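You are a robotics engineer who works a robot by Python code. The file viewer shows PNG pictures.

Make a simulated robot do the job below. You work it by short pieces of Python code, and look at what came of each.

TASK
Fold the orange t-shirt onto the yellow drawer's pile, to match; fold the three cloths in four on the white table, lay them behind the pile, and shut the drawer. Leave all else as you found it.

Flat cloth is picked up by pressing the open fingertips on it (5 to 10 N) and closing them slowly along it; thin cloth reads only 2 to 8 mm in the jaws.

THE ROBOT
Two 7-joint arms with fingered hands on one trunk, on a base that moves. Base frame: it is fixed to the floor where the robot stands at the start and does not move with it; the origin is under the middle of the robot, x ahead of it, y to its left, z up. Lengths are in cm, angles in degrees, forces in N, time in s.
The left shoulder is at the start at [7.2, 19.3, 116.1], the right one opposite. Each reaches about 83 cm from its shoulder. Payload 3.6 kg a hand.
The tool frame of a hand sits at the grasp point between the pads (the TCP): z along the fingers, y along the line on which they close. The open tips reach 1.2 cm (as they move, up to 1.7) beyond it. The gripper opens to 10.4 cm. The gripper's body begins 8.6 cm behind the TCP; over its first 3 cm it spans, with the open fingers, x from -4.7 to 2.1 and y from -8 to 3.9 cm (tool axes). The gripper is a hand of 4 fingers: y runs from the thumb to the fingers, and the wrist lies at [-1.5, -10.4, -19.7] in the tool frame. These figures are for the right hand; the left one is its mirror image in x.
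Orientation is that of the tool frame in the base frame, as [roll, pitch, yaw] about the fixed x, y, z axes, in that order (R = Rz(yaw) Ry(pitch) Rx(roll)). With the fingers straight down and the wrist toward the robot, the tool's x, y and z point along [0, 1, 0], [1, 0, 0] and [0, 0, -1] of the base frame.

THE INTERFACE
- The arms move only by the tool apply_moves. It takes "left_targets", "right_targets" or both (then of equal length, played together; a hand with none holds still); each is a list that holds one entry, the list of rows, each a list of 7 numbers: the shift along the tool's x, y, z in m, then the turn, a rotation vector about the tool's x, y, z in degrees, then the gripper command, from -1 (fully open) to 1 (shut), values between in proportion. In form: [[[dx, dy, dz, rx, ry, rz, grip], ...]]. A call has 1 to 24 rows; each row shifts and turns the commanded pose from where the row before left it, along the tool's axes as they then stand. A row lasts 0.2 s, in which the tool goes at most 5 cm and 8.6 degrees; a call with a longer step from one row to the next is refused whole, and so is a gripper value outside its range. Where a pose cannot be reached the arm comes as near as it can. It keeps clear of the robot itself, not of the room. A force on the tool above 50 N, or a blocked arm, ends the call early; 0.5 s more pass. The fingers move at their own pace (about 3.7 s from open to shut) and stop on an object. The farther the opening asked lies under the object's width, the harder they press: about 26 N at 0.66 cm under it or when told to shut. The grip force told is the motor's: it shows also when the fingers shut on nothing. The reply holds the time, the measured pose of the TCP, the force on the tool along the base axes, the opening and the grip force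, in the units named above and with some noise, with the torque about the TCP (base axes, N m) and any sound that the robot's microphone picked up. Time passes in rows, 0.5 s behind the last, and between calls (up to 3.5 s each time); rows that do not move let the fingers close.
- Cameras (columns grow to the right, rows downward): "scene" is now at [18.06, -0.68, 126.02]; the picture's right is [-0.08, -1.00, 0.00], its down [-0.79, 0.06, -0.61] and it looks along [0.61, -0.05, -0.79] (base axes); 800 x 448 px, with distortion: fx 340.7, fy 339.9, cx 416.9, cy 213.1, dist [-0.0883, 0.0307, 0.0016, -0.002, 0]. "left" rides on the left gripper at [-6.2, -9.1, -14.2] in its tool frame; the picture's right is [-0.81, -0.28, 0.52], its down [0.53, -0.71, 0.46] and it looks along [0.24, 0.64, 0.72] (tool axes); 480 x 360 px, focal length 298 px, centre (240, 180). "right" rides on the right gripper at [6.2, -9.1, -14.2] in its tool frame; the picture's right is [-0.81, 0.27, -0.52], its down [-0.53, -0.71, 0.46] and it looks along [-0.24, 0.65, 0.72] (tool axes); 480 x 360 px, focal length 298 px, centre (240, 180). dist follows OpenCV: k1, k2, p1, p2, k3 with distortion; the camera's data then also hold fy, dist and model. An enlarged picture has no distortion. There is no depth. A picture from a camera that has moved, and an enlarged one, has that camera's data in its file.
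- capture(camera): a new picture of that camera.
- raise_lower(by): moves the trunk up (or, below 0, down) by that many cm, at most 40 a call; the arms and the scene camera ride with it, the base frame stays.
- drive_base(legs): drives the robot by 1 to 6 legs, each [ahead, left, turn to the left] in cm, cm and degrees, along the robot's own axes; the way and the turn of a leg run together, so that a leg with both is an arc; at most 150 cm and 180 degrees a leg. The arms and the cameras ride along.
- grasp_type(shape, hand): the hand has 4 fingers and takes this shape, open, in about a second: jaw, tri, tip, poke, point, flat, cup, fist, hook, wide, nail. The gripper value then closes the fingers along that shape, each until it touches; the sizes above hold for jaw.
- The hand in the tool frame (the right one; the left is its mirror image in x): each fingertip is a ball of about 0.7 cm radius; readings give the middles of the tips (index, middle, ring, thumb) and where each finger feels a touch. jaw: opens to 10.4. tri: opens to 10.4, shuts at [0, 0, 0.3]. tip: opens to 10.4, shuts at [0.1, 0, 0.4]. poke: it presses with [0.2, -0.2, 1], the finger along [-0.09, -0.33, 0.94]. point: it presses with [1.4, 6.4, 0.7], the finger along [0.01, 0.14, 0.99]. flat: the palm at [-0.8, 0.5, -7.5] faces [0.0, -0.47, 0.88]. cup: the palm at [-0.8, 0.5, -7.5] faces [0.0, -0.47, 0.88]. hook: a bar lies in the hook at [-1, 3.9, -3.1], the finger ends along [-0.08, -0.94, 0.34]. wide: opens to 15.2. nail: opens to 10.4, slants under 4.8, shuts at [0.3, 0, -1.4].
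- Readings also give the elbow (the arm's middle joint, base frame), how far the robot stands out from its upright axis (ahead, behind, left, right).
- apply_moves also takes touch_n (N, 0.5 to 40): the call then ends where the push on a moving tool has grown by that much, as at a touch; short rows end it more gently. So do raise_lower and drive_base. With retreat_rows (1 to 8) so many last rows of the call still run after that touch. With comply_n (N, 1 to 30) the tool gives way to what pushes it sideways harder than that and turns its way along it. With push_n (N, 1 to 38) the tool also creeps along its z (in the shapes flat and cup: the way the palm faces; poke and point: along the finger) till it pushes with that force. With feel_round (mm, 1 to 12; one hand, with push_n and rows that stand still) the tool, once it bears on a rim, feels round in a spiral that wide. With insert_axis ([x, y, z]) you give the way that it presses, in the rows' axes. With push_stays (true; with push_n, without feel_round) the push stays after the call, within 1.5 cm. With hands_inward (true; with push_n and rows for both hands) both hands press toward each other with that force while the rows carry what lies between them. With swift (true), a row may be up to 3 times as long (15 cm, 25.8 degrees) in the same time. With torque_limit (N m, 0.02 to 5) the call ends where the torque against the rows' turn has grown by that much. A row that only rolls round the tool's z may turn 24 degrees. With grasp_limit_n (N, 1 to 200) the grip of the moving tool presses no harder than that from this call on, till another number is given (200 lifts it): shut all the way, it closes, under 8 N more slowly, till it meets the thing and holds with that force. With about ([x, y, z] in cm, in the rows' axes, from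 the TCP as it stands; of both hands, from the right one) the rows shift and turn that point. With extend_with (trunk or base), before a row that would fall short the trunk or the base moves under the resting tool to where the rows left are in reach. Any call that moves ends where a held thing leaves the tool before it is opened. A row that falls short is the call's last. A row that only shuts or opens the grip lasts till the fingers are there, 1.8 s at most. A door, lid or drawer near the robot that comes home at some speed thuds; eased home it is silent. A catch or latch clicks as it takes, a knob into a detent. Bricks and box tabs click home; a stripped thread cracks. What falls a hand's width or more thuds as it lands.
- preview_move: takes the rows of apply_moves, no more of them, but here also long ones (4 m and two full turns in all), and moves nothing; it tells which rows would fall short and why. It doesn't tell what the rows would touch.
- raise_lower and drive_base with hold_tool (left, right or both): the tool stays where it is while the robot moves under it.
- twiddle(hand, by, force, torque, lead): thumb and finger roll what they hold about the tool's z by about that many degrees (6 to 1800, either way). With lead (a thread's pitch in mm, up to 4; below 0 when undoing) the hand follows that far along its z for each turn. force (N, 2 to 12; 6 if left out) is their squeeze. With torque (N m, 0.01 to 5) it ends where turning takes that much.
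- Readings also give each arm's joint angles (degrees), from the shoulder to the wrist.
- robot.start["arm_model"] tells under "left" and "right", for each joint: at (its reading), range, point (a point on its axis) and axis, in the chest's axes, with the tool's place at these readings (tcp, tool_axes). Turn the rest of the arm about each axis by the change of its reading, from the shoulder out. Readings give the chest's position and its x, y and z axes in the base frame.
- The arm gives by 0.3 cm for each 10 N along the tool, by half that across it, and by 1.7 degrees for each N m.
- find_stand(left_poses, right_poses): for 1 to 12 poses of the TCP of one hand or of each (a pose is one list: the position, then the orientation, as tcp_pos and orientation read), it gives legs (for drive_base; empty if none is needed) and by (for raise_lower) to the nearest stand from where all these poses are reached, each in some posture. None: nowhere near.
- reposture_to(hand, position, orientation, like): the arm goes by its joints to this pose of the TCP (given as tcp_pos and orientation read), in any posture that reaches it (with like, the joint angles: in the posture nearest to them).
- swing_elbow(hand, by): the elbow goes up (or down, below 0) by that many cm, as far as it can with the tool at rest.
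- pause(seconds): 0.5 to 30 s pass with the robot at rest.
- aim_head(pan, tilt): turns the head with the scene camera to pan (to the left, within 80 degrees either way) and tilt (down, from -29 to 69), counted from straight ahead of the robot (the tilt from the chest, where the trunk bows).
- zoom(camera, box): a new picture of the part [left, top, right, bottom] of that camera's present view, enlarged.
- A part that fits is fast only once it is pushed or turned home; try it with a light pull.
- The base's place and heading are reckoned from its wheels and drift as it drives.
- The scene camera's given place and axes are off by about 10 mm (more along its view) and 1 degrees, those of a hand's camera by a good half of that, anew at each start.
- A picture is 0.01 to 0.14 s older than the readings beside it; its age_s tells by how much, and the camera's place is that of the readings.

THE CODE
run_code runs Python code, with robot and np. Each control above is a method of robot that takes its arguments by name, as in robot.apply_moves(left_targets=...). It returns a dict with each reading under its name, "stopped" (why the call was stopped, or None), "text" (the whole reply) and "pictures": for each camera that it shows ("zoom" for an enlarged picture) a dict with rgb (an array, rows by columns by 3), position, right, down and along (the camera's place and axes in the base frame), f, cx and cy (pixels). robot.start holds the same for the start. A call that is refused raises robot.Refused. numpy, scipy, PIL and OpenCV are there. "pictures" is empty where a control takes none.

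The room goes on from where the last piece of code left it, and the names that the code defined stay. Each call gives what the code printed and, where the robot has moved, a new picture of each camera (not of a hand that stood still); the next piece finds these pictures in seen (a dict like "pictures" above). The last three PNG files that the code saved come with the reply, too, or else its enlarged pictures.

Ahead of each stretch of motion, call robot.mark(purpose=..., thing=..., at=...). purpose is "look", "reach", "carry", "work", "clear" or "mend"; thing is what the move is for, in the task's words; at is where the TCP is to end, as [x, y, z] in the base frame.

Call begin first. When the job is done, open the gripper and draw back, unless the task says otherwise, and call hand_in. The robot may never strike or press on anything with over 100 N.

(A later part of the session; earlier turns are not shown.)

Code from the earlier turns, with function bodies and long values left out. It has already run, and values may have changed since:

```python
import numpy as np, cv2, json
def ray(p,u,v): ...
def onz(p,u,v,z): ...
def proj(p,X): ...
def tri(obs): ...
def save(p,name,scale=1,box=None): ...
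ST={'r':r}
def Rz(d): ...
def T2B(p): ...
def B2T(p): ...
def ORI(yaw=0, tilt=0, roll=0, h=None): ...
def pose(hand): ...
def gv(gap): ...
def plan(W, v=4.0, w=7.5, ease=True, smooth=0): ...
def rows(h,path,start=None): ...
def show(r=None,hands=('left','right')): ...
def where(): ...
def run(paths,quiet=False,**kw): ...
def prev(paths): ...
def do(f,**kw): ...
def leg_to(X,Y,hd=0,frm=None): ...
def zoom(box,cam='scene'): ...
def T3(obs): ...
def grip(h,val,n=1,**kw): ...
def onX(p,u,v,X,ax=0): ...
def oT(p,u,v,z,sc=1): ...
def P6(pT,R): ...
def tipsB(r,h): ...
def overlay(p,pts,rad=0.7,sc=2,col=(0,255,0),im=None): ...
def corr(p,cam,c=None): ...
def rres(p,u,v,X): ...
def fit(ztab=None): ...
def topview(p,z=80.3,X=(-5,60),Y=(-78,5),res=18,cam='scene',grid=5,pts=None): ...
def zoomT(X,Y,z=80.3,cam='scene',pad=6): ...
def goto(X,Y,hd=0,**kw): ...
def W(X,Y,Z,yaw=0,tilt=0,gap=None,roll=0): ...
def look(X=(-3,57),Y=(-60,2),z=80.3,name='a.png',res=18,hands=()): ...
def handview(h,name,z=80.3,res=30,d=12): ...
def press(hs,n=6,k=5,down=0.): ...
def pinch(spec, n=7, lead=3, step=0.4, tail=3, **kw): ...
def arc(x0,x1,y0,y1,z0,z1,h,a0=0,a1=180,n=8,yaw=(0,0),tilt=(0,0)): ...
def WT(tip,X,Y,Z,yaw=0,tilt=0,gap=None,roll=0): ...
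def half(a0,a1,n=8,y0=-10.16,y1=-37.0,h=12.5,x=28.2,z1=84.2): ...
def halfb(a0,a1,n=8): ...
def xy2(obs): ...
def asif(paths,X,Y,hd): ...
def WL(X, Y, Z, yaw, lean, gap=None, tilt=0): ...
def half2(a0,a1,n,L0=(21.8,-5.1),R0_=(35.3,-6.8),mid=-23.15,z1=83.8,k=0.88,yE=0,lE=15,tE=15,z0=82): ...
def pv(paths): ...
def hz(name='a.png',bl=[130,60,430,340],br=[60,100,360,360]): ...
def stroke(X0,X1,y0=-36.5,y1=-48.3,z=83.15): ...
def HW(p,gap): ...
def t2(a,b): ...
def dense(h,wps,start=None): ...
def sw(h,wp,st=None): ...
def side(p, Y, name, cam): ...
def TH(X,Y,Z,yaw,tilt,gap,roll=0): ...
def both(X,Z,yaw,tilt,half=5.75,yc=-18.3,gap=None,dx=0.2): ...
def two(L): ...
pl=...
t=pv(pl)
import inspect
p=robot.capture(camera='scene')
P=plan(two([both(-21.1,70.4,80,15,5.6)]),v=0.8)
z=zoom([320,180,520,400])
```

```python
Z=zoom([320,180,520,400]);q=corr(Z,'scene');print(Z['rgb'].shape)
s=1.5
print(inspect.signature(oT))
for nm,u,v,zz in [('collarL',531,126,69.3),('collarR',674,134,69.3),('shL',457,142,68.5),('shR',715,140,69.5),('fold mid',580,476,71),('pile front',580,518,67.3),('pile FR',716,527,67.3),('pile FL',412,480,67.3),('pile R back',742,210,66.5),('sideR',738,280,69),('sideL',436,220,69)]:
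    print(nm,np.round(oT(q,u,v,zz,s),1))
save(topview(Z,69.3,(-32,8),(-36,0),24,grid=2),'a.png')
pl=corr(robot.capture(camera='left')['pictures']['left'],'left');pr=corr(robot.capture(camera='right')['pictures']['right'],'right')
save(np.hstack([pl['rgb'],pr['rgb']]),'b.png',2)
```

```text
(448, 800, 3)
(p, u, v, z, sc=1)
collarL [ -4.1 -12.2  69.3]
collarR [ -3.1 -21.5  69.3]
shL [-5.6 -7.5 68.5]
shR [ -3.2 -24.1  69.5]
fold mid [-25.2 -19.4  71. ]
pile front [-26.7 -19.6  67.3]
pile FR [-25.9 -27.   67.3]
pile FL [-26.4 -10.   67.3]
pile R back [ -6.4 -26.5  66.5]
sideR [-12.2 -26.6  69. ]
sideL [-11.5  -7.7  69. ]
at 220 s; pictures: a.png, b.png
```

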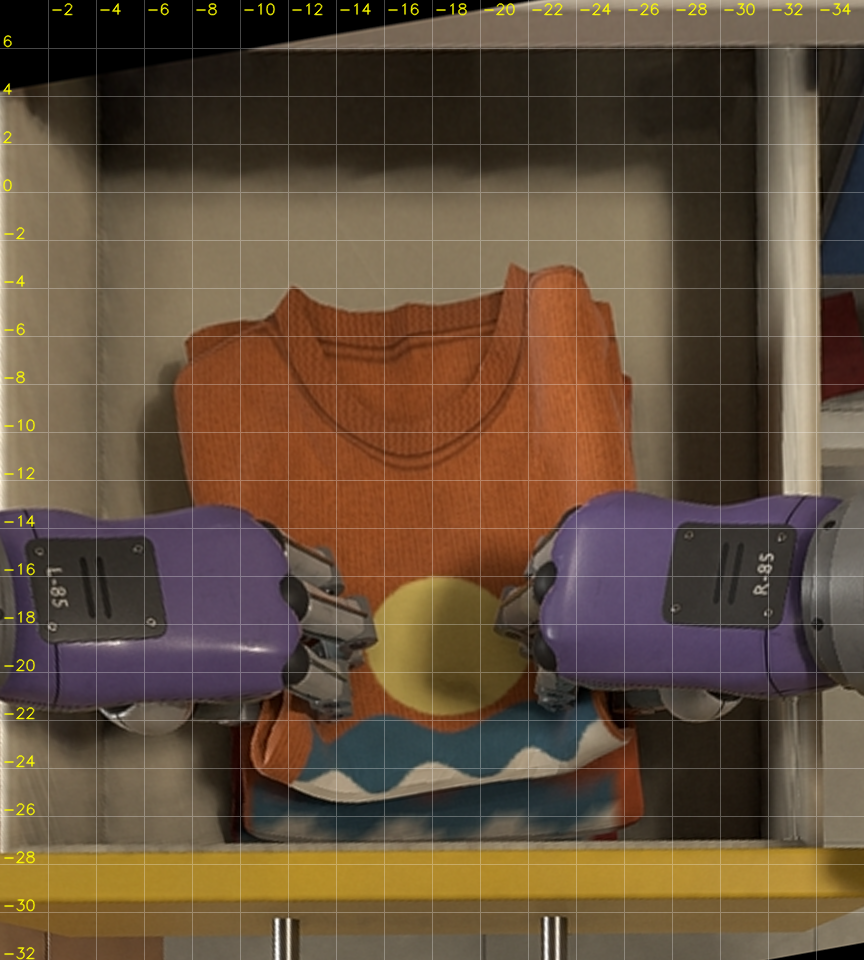

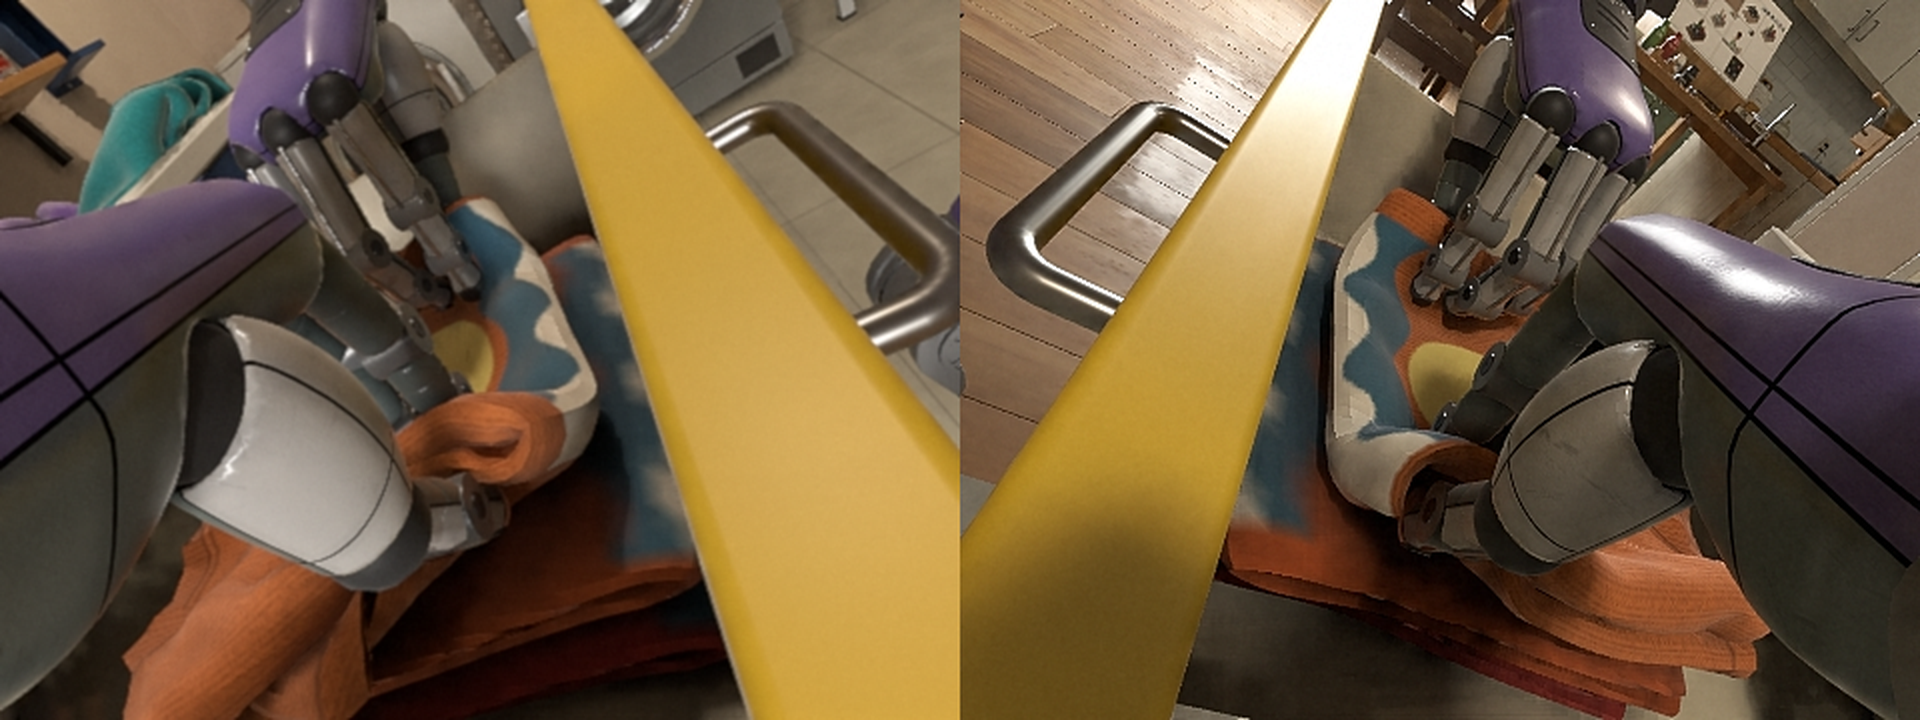

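```python
P=plan({'left':[W(-21.9,-12.75,70.2,-80,13)],'right':[W(-22.15,-24.0,70.2,80,13)]},v=0.5)
r=run(P,touch_n=12)
robot.mark(purpose='clear',thing='orange t-shirt',at=T2B([-21.5,-18.3,74]).tolist())
P=plan({'left':[W(-22.0,-12.3,70.3,-80,11,1.4),W(-22.1,-11.4,70.5,-80,9,3.0)],'right':[W(-22.2,-24.45,70.3,80,11,1.4),W(-22.3,-25.3,70.5,80,9,3.0)]},v=0.22,ease=False)
r=run(P,touch_n=12)
z=zoom([320,180,520,400]);save(z,'a.png',1.5)
hz('b.png')
```

```text
t 221.4 stopped: None
  left T [-21.81 -12.78  70.24] yaw,tilt,roll [-79.5  13.3  -0.1] F [ 1.7 -1.7  2.9] gap 0.44 gf 14.3 elb [-39.  22. 100.] q [ 44.  62. -64. 116.  85. -27. -56.]
  right T [-22.02 -23.97  70.22] yaw,tilt,roll [80.  13.3 -0.2] F [2.7 2.  4.4] gap 0.0 gf 13.4 elb [-35. -64.  95.] q [ 52.  48. -74. 117.  54. -30. -24.]
  | left joints allow a turn about the tool's z of: [230.0, -10.0]
  | right joints allow a turn about the tool's z of: [80.0, -250.0]
t 223.3 stopped: None
  left T [-22.22 -11.34  70.48] yaw,tilt,roll [-80.2   8.8   0.1] F [-0.4 -0.1 -0.1] gap 2.92 gf 0.1 elb [-39.  23. 101.] q [ 45.  63. -64. 118.  78. -30. -48.]
  right T [-22.37 -25.36  70.36] yaw,tilt,roll [80.4  8.5  0.1] F [ 0.3 -0.4  0.2] gap 3.2 gf 5.5 elb [-35. -64.  96.] q [ 52.  49. -73. 119.  52. -36. -20.]
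  | left joints allow a turn about the tool's z of: [230.0, -110.0]
  | right joints allow a turn about the tool's z of: [100.0, -240.0]
at 223 s; pictures: scene, right, left, a.png, b.png
```

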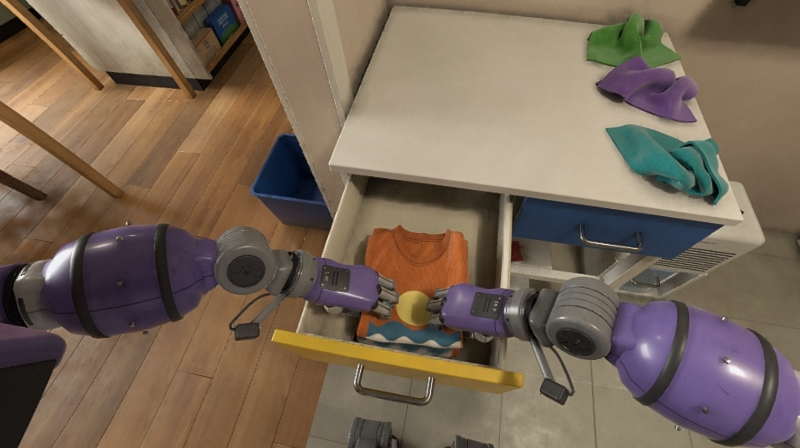

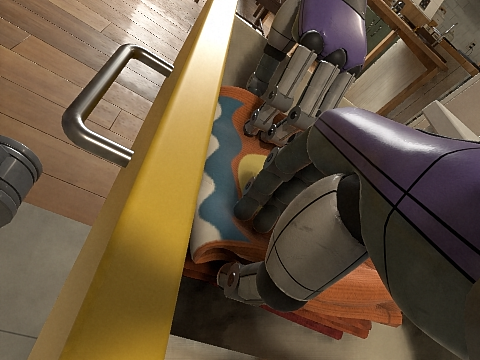

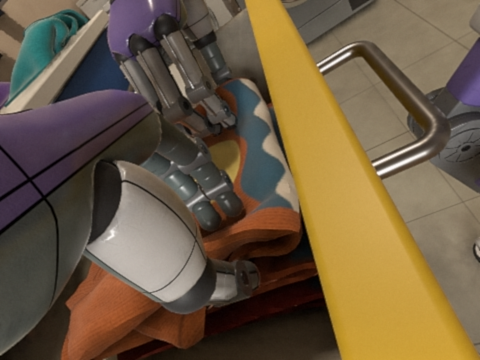

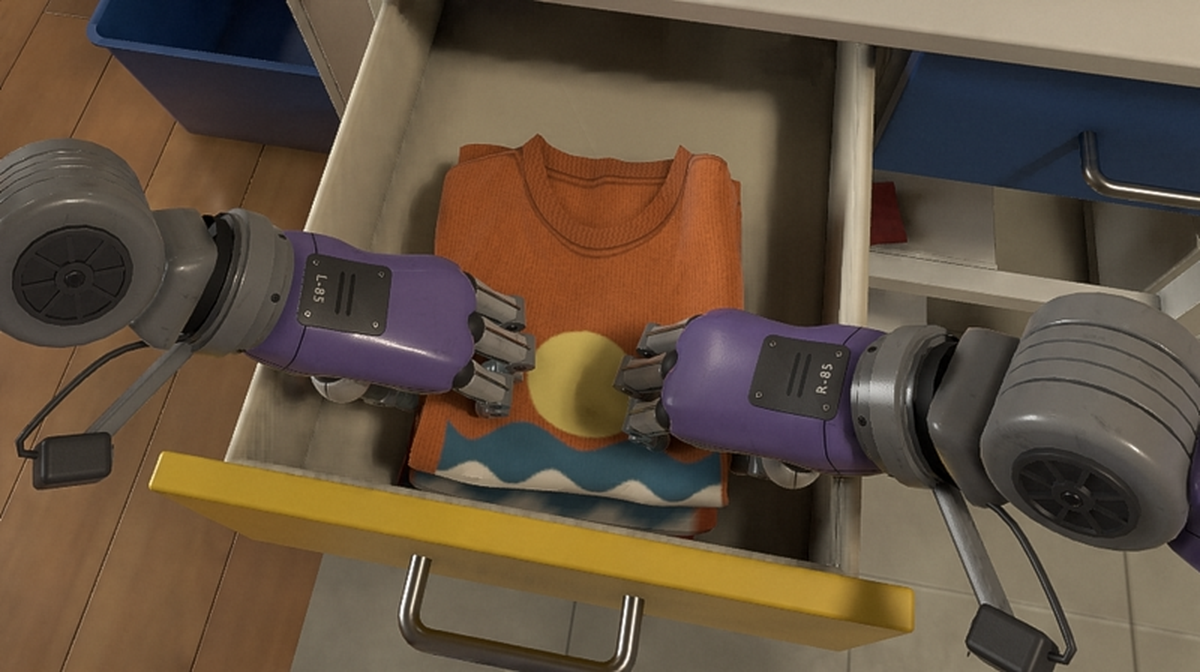

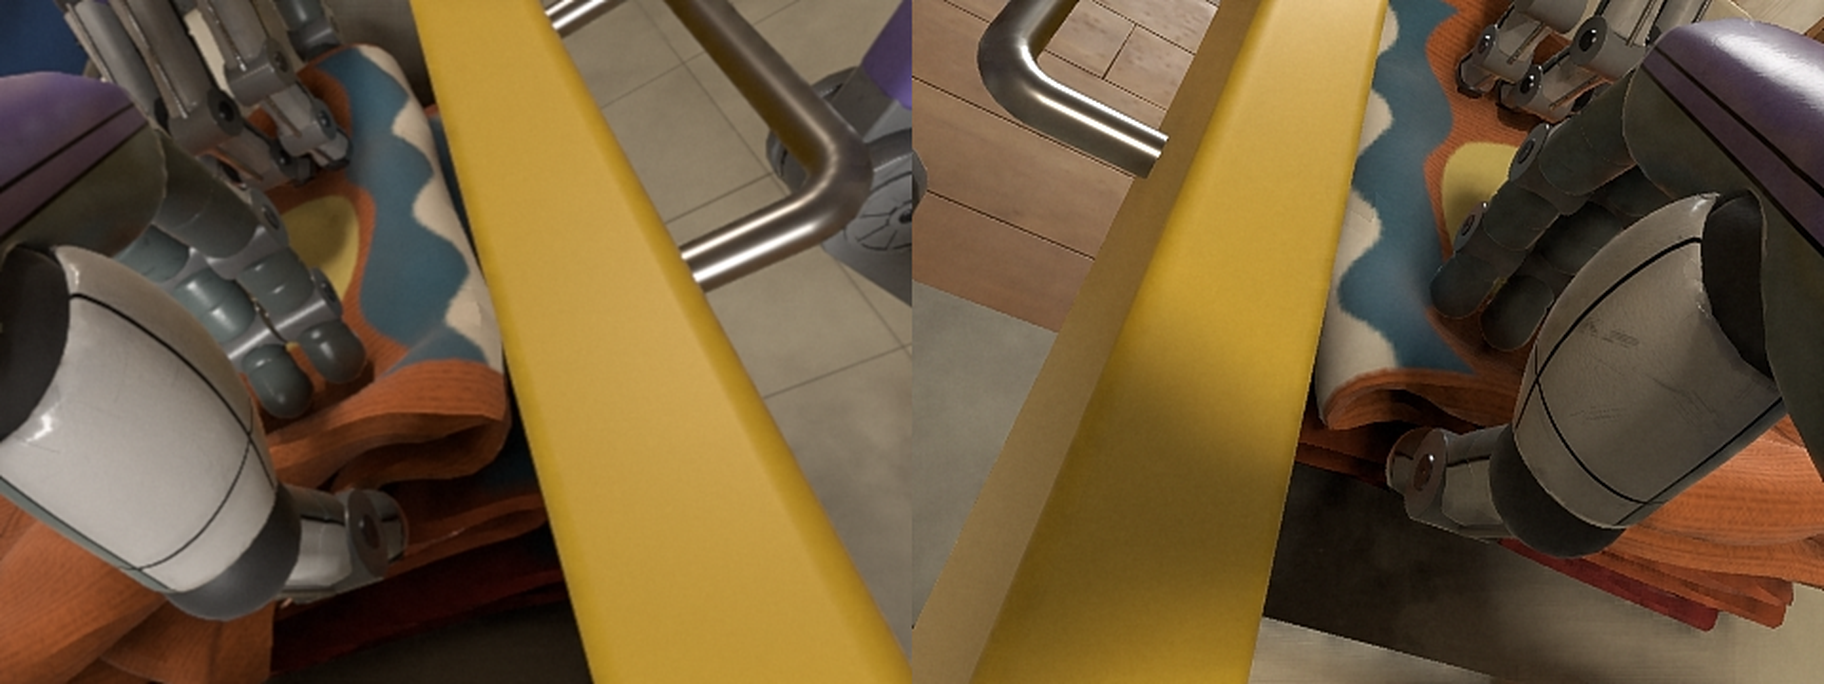

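```python
robot.mark(purpose='clear',thing='orange t-shirt',at=T2B([-22,-8,84]).tolist())
P=plan({'left':[W(-22.1,-10.3,70.8,-80,6,3.3),W(-22,-9.8,73.5,-78,4),W(-22,-7,84,-45,4)],'right':[W(-22.3,-26.2,70.8,80,6,3.3),W(-22.2,-26.6,73.5,78,4),W(-22,-33,84,45,4)]},v=[0.6,1.5,3.5],smooth=1)
print(pv(P))
r=run(P)
Z=zoom([320,180,520,400]);save(Z,'a.png',1.5)
save(topview(Z,70,(-32,8),(-36,0),24,grid=2),'b.png')
print(r['text']);print(B2T([0,0,0]))
```

```text
left hand would fall short: row 9, 10 (row 9: joint 4 at its end (1 is at the shoulder); short by 1.5 cm and 5.0 degrees; the last pose is in reach with the trunk moved by 5.0 cm; with extend_with the robot looks for a place from 
right hand would fall short: row 8, 9, 10 (row 8: joint 4 at its end (1 is at the shoulder); short by 0.7 cm and 2.0 degrees; the last pose is in reach with the trunk moved by 5.0 cm; with extend_with the robot looks for a place f
t 225.4 stopped: None
  left T [-21.96  -7.79  81.01] yaw,tilt,roll [-54.4   3.8   0.2] F [-0.3 -0.1 -0.1] gap 3.2 gf 0.1 elb [-42.  26. 108.] q [ 36.  79. -48. 143.  40. -37.  15.]
  right T [-22.01 -30.84  80.41] yaw,tilt,roll [55.6  4.   0.1] F [ 0.2 -0.5  0.3] gap 3.36 gf 0.1 elb [-38. -68. 100.] q [ 46.  60. -58. 144.  31. -54.  20.]
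  | right hand out of reach, approached as far as the arm can: row 8 (row 8: joint 4 at its end (1 is at the shoulder); short by 0.7 cm and 2.0 degrees)
  | left joints allow a turn about the tool's z of: [240.0, 0.0]
  | right joints allow a turn about the tool's z of: [0.0, -280.0]
time_s: 225.4
left_tcp_pos: [33.49, -10.62, 81.01]
left_orientation: [176.2, -0.2, 79.2]
left_force: [-0.1, -0.3, -0.1]
left_ft_torque: [0.04, -0.02, 0.01]
left_finger_gap: 3.2
left_grip_force: 0.1
left_shape: jaw
left_fingertips: [[-0.58, 2.35, 0.38], [1.08, 2.44, 0.41], [2.77, 2.34, 0.05], [0.06, -2.35, 0.22]]
left_joint angles: [36.5, 79.1, -48.2, 143.3, 40.2, -36.9, 15.0]
left_elbow: [-4.5, 0.3, 108.4]
right_tcp_pos: [49.35, -27.35, 80.41]
right_orientation: [176.0, -0.1, -170.8]
right_force: [0.5, -0.2, 0.3]
right_ft_torque: [0.0, 0.06, 0.04]
right_finger_gap: 3.36
right_grip_force: 0.1
right_shape: jaw
right_fingertips: [[0.6, 2.36, 0.39], [-1.06, 2.44, 0.45], [-2.8, 2.43, 0.03], [0.07, -2.42, 0.31]]
right_joint angles: [45.5, 60.1, -57.6, 143.9, 30.8, -54.5, 20.1]
right_elbow: [63.4, -65.7, 99.6]
right hand out of reach, approached as far as the arm can: row 8 (row 8: joint 4 at its end (1 is at the shoulder); short by 0.7 cm and 2.0 degrees)
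left joints allow a turn about the tool's z of: [240.0, 0.0]
right joints allow a turn about the tool's z of: [0.0, -280.0]
trunk travel left (down, up): [-39.5, 14.2]
robot x, y, heading: [21.99, -42.54, 43.7]
stands out: [36.0, 26.0, 56.0, 52.0]
chest position: [26.21, -38.82, 117.05]
chest axes: [[0.6346, 0.6055, -0.4802], [-0.6904, 0.7235, -0.0001], [0.3474, 0.3316, 0.8771]]
head pan, tilt: [10.1, 58.0]
[-38.89  23.     0.  ]
at 225 s; pictures: scene, right, left, a.png, b.png
```

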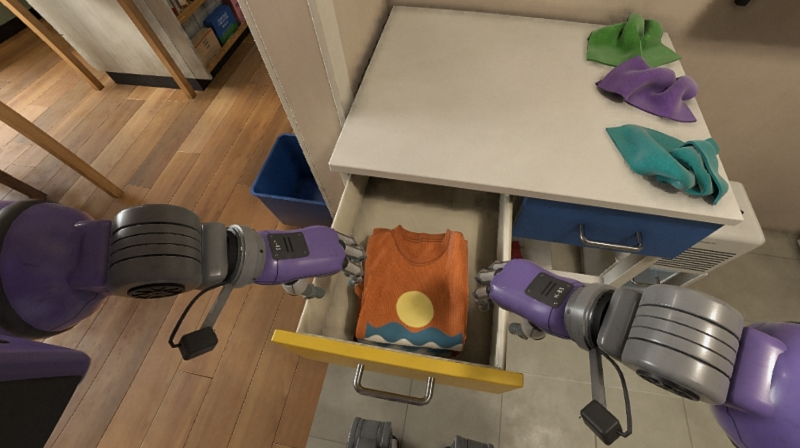

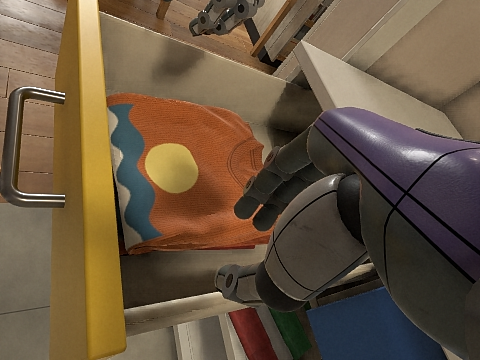

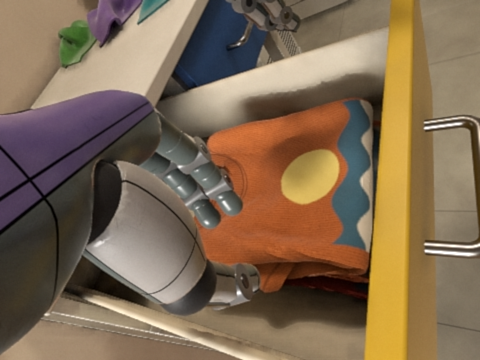

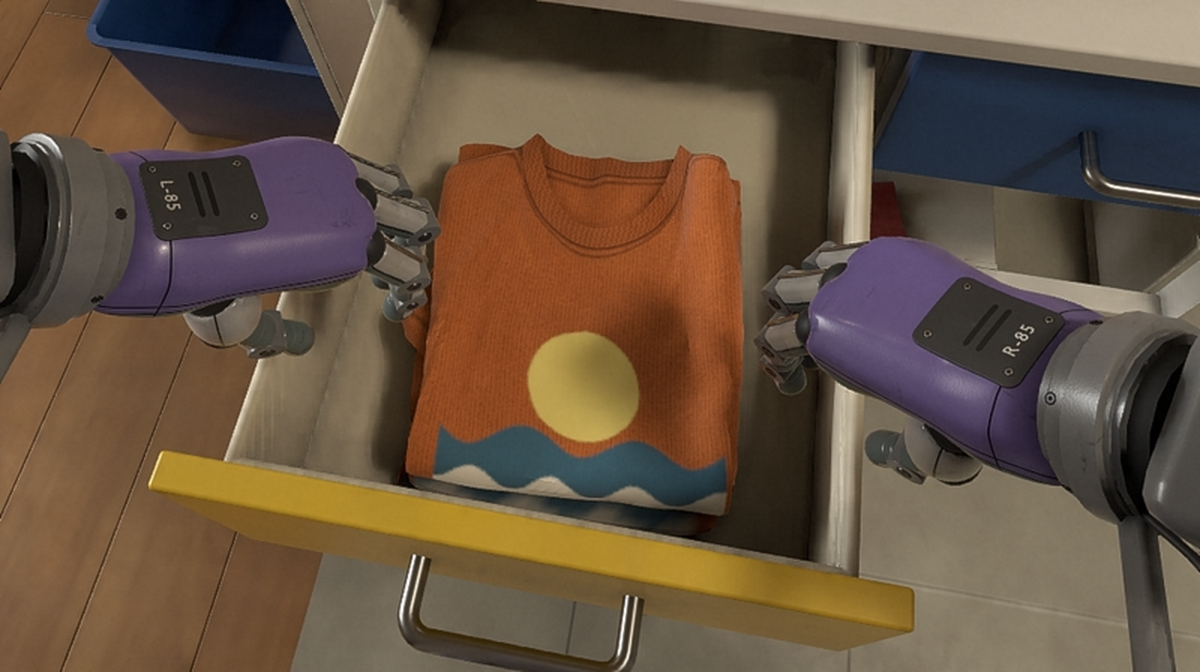

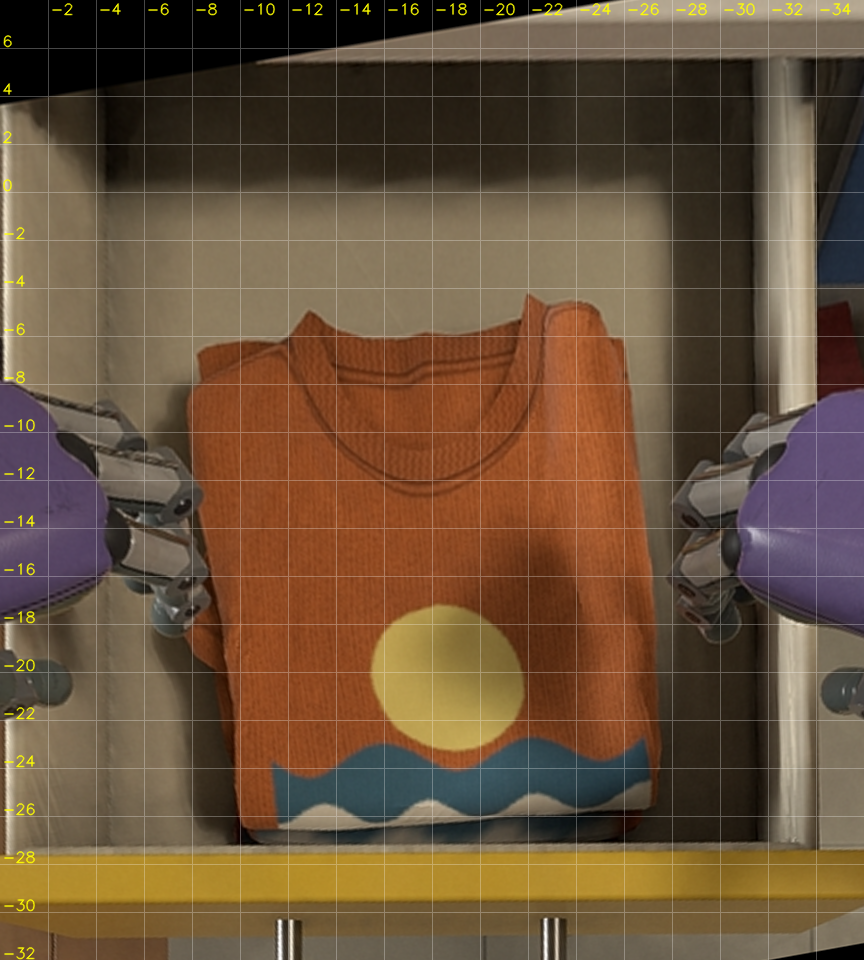

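```python
robot.mark(purpose='look',thing='floor to the right of the yellow drawer',at=list(ST['r']['right_tcp_pos']))
r=do(robot.aim_head,pan=-62,tilt=42)
p=robot.capture(camera='scene')['pictures']['scene'];save(p,'a.png',2)
save(topview(p,0,(-130,70),(-200,0),4,grid=20),'b.png')
```

```text
at 227 s; pictures: scene, a.png, b.png
```

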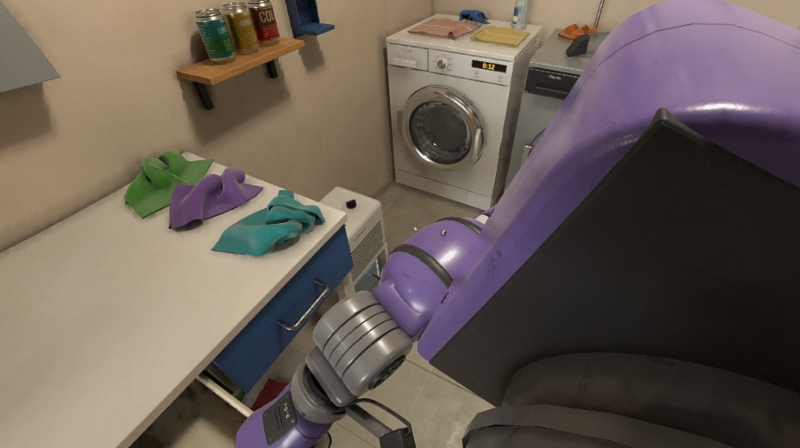

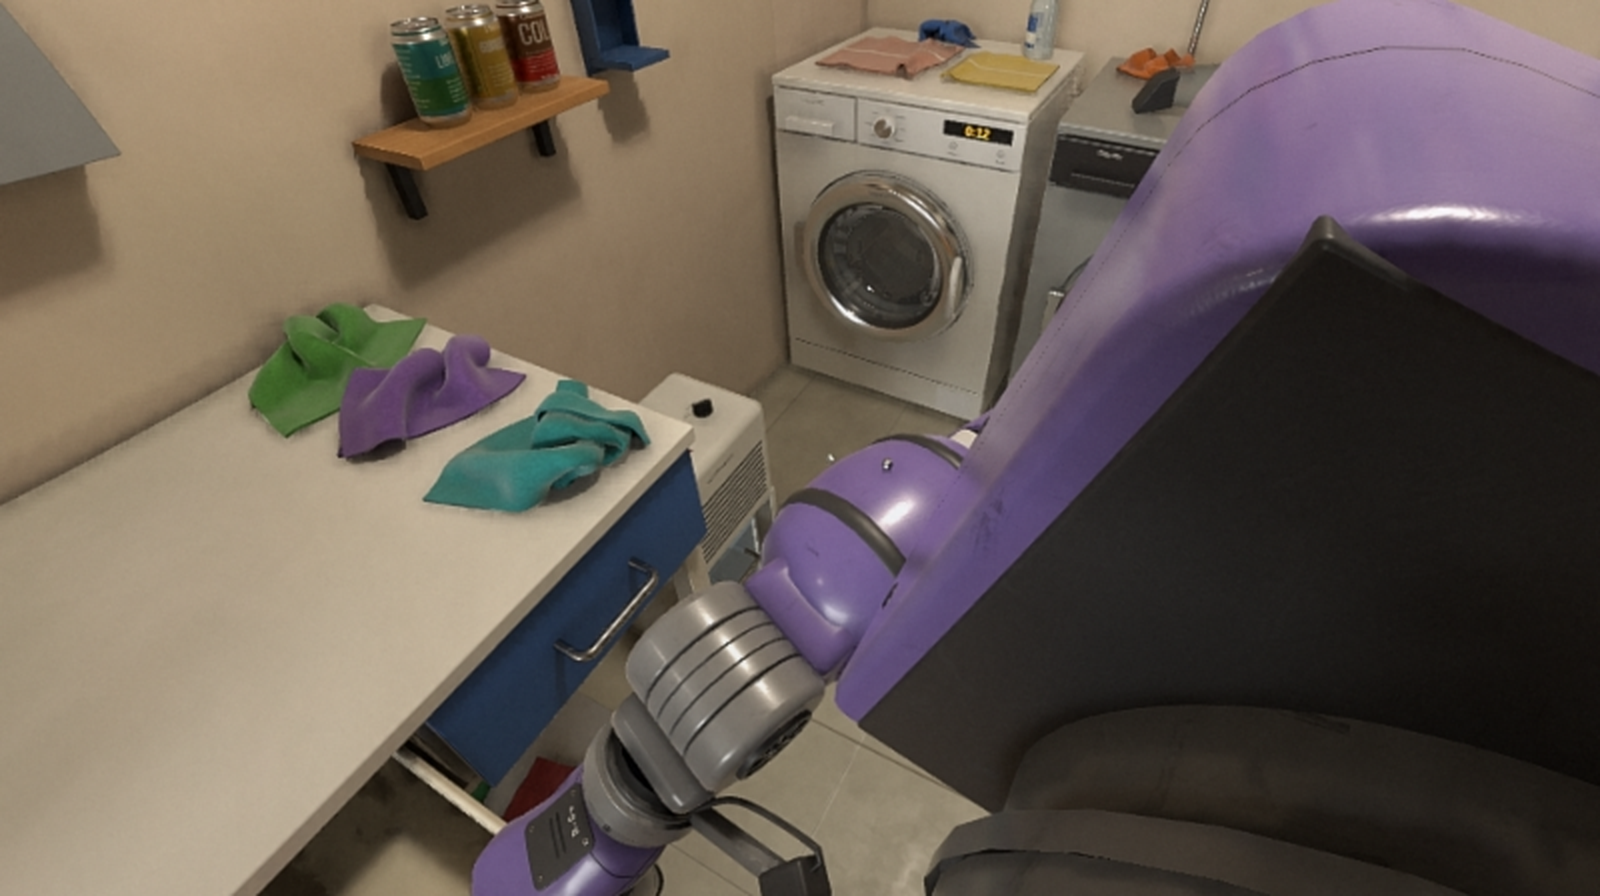

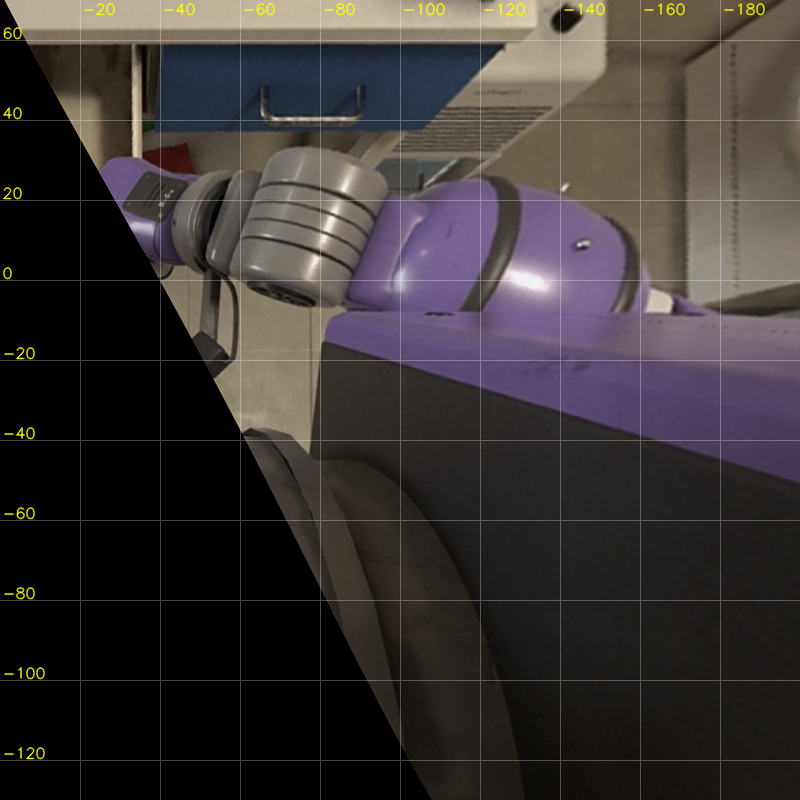

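```python
p=robot.start['pictures']['scene'];save(p,'a.png',2)
save(topview(p,0,(-130,70),(-200,20),4,grid=20),'b.png')
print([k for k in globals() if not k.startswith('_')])
```

```text
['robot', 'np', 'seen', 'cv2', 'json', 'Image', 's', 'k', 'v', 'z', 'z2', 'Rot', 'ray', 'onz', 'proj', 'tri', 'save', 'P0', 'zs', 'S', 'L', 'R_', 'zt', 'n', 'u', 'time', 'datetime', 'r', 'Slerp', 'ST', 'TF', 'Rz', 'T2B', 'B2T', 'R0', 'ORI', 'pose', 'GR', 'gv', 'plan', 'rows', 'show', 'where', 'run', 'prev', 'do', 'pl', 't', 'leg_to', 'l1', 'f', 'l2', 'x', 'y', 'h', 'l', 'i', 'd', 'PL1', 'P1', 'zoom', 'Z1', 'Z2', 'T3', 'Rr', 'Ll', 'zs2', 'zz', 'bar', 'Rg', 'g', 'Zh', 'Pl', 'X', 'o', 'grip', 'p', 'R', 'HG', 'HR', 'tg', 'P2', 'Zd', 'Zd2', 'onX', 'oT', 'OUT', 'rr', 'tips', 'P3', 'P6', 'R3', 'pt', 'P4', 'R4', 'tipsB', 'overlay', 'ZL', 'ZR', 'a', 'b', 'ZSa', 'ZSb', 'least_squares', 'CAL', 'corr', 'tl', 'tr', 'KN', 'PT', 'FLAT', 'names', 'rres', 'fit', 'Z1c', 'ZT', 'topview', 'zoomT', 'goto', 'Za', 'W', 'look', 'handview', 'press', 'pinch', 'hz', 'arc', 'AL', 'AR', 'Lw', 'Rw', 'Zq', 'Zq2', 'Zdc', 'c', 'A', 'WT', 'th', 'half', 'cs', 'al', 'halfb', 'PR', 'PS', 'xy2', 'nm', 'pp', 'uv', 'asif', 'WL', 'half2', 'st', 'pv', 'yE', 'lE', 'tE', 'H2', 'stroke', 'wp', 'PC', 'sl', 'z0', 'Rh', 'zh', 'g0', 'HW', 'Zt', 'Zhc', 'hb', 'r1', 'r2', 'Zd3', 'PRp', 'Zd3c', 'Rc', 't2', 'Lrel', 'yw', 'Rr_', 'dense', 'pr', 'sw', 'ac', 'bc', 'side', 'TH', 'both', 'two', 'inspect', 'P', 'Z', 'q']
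at 227 s; pictures: a.png, b.png
```

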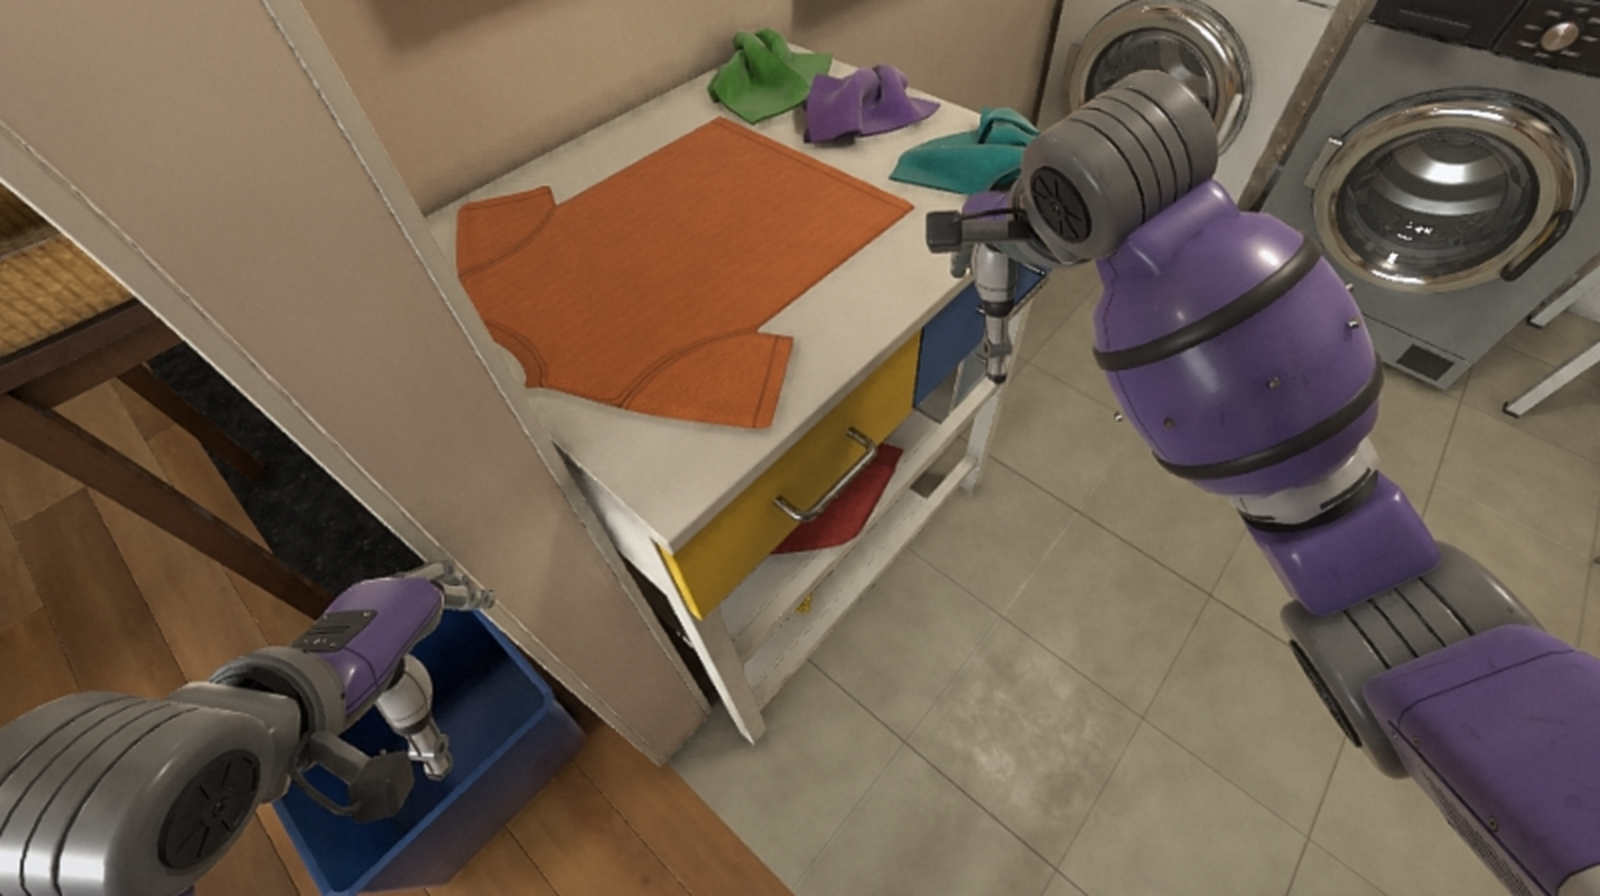

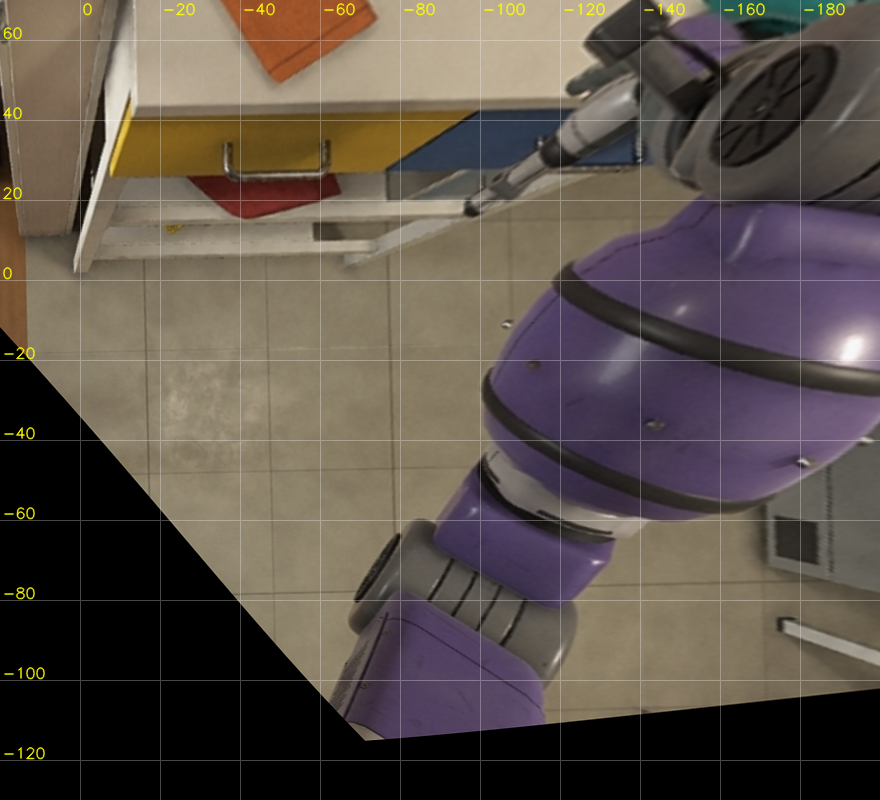

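```python
r=do(robot.aim_head,pan=10,tilt=58)
A={'left':[W(-17,-7,84,-25,20,3.4)],'right':[W(-12,-44,89,20,15,4)]}
print(sw('left',A['left']),sw('right',A['right']))
P=plan(A);print(pv(P))
B=[W(-38,-17.5,77,-8,48,3.4),W(-37,-18.5,72.2,-3,55,3.4),W(-32.9,-18.5,69.3,-3,55,3.4),W(-48,-18.5,69.3,-3,55,3.4)]
print(sw('left',B,(-70,-31,0)))
print(pv(asif({'left':[W(-34.7,-15,84,-25,20,3.4)]+B},-70,-31,0)))
```

```text
[22.5] [23.6]
left hand would fall short: row 2, 3, 4, 5, 7 (row 2: joint 4 at its end (1 is at the shoulder); short by 0.3 cm and 2.0 degrees; the last pose is in reach with the trunk moved by 5.0 cm; with extend_with the robot looks for a pla
right hand would fall short: row 1, 2, 3 (row 1: joint 4 at its end (1 is at the shoulder); short by 0.8 cm and 2.0 degrees; the last pose is in reach with the trunk moved by 5.0 cm; with extend_with the robot looks for a place fr
[33.8, 41.4, 44.8, 44.8]
left hand would fall short: row 1, 2 (row 1: joint 4 at its end (1 is at the shoulder); short by 4.9 cm and 28.0 degrees; another posture of the arm reaches the last pose; with extend_with the robot looks for a place from which th
at 229 s; pictures: scene
```

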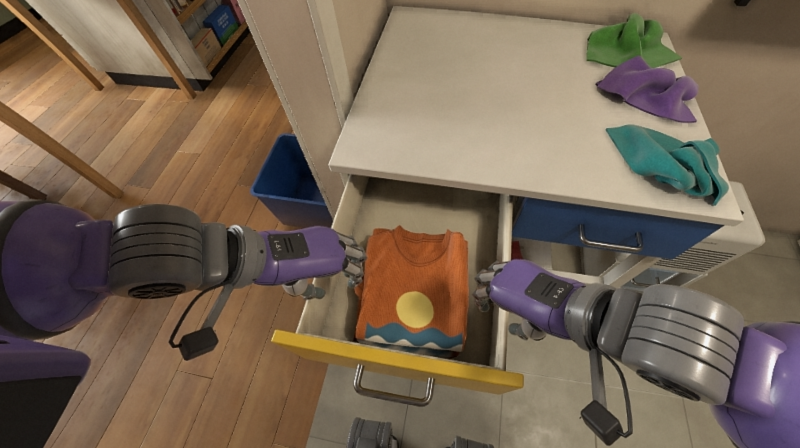

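```python
robot.mark(purpose='reach',thing='yellow drawer handle',at=T2B([-32.9,-18.5,69.3]).tolist())
r=goto(-69,-31,0,hold_tool='both')
A={'left':[W(-29,-12,82.5,-32,22,3.4),W(-37.5,-16.5,79,-12,44),W(-38.2,-18.3,73.6,-4,55)],'right':[W(-21,-38,84,40,8,4),W(-21,-46,86,25,12),W(-21,-48,87,20,14)]}
print(sw('left',A['left']),sw('right',A['right']))
P=plan(A,smooth=1);t=pv(P);print(t)
if 'short' not in t: r=run(P)
Z=zoom([300,170,560,400]);save(Z,'a.png',1.5)
```

```text
t 233.5 stopped: None
  left T [-22.02  -7.98  80.98] yaw,tilt,roll [-54.3   3.7   0.1] F [-0.3  0.1 -0.1] gap 3.2 gf 0.1 elb [-53.  16. 105.] q [ 60.  67. -48. 107.  86. -45. -30.]
  right T [-22.16 -30.91  80.38] yaw,tilt,roll [55.5  3.9  0.2] F [ 0.4 -0.5  0.3] gap 3.36 gf 0.0 elb [-43. -65.  96.] q [ 68.  33. -59. 110.  46. -60.   6.]
robot T [-69.24 -31.36] hd -0.3 chest [-63.54 -31.23 117.12] bow 28.7 travel [-39.5, 14.1] out [53.0, 26.0, 55.0, 41.0] head [10.1, 58.0]
[29.1, 30.5, 39.9] [35.1, 31.7, 30.5]
every row is in reach
t 237.8 stopped: None
  left T [-38.2  -18.33  73.59] yaw,tilt,roll [-4.2 55.2  0.2] F [-0.3  0.1  0.2] gap 3.34 gf 0.1 elb [-82.  -6.  93.] q [-18.  13. -17. 108.  29.  36. -29.]
  right T [-21.07 -47.98  87.  ] yaw,tilt,roll [19.9 14.   0.1] F [-0.1 -0.4  0.3] gap 3.96 gf 0.1 elb [-54. -76. 100.] q [ 48.  58. -36. 131.  29. -58.  40.]
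  | left joints allow a turn about the tool's z of: [220.0, 0.0]
  | right joints allow a turn about the tool's z of: [70.0, -230.0]
at 238 s; pictures: scene, right, left, a.png
```

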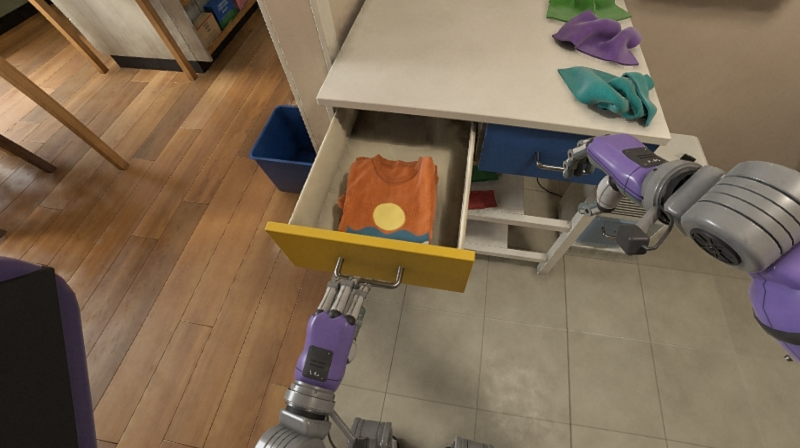

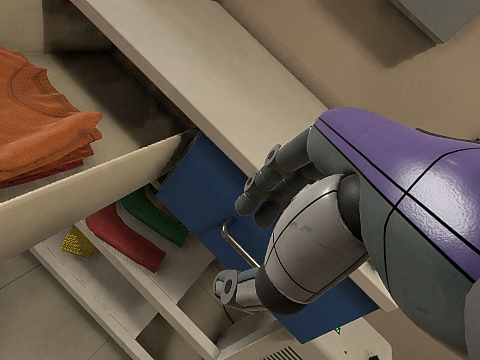

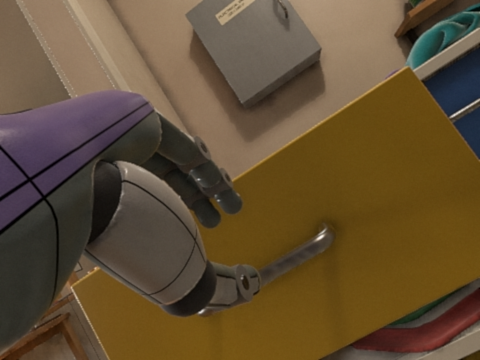

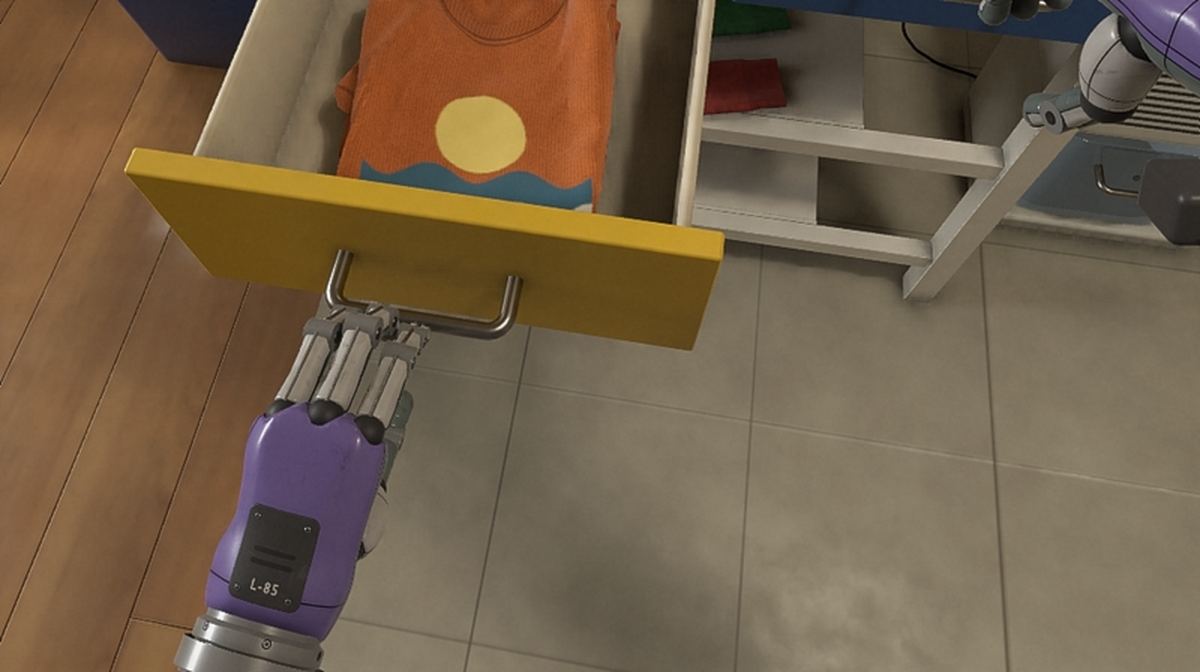

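```python
q=corr(Z,'scene');pl=corr(seen['left'],'left')
for nm,u,v in [('postR',513,279),('postL',344,253),('bar',455,327),('cornR',497,330),('cornL',335,299)]:
    print(nm,np.round(oT(q,u,v,69.8,1.5),1))
print('front top',np.round(oT(q,128,168,77.6,1.5),1),np.round(oT(q,722,256,77.6,1.5),1))
print(T3([(q,499/1.5,329/1.5),(pl,326,240)]))
pp=robot.capture(camera='scene')['pictures']['scene'];qq=corr(pp,'scene')
print('table corner',np.round(oT(qq,317,97,80),1),np.round(oT(qq,670,138,80),1))
Zs=zoom([300,80,520,220]);save(Zs,'a.png',1.5)
Zr=zoom([0,0,220,200],'right');save(Zr,'b.png',2)
```

```text
postR [-30.2 -23.   69.8]
postL [-30.3 -12.   69.8]
bar [-33.9 -20.1  69.8]
cornR [-33.6 -22.7  69.8]
cornL [-33.4 -12.3  69.8]
front top [-30.2  -0.5  77.6] [-30.  -35.1  77.6]
(array([-33.55, -22.77,  69.85]), [0.01, 0.01])
table corner [-0.2  0.1 80. ] [  0.3 -70.3  80. ]
at 238 s; pictures: a.png, b.png
```

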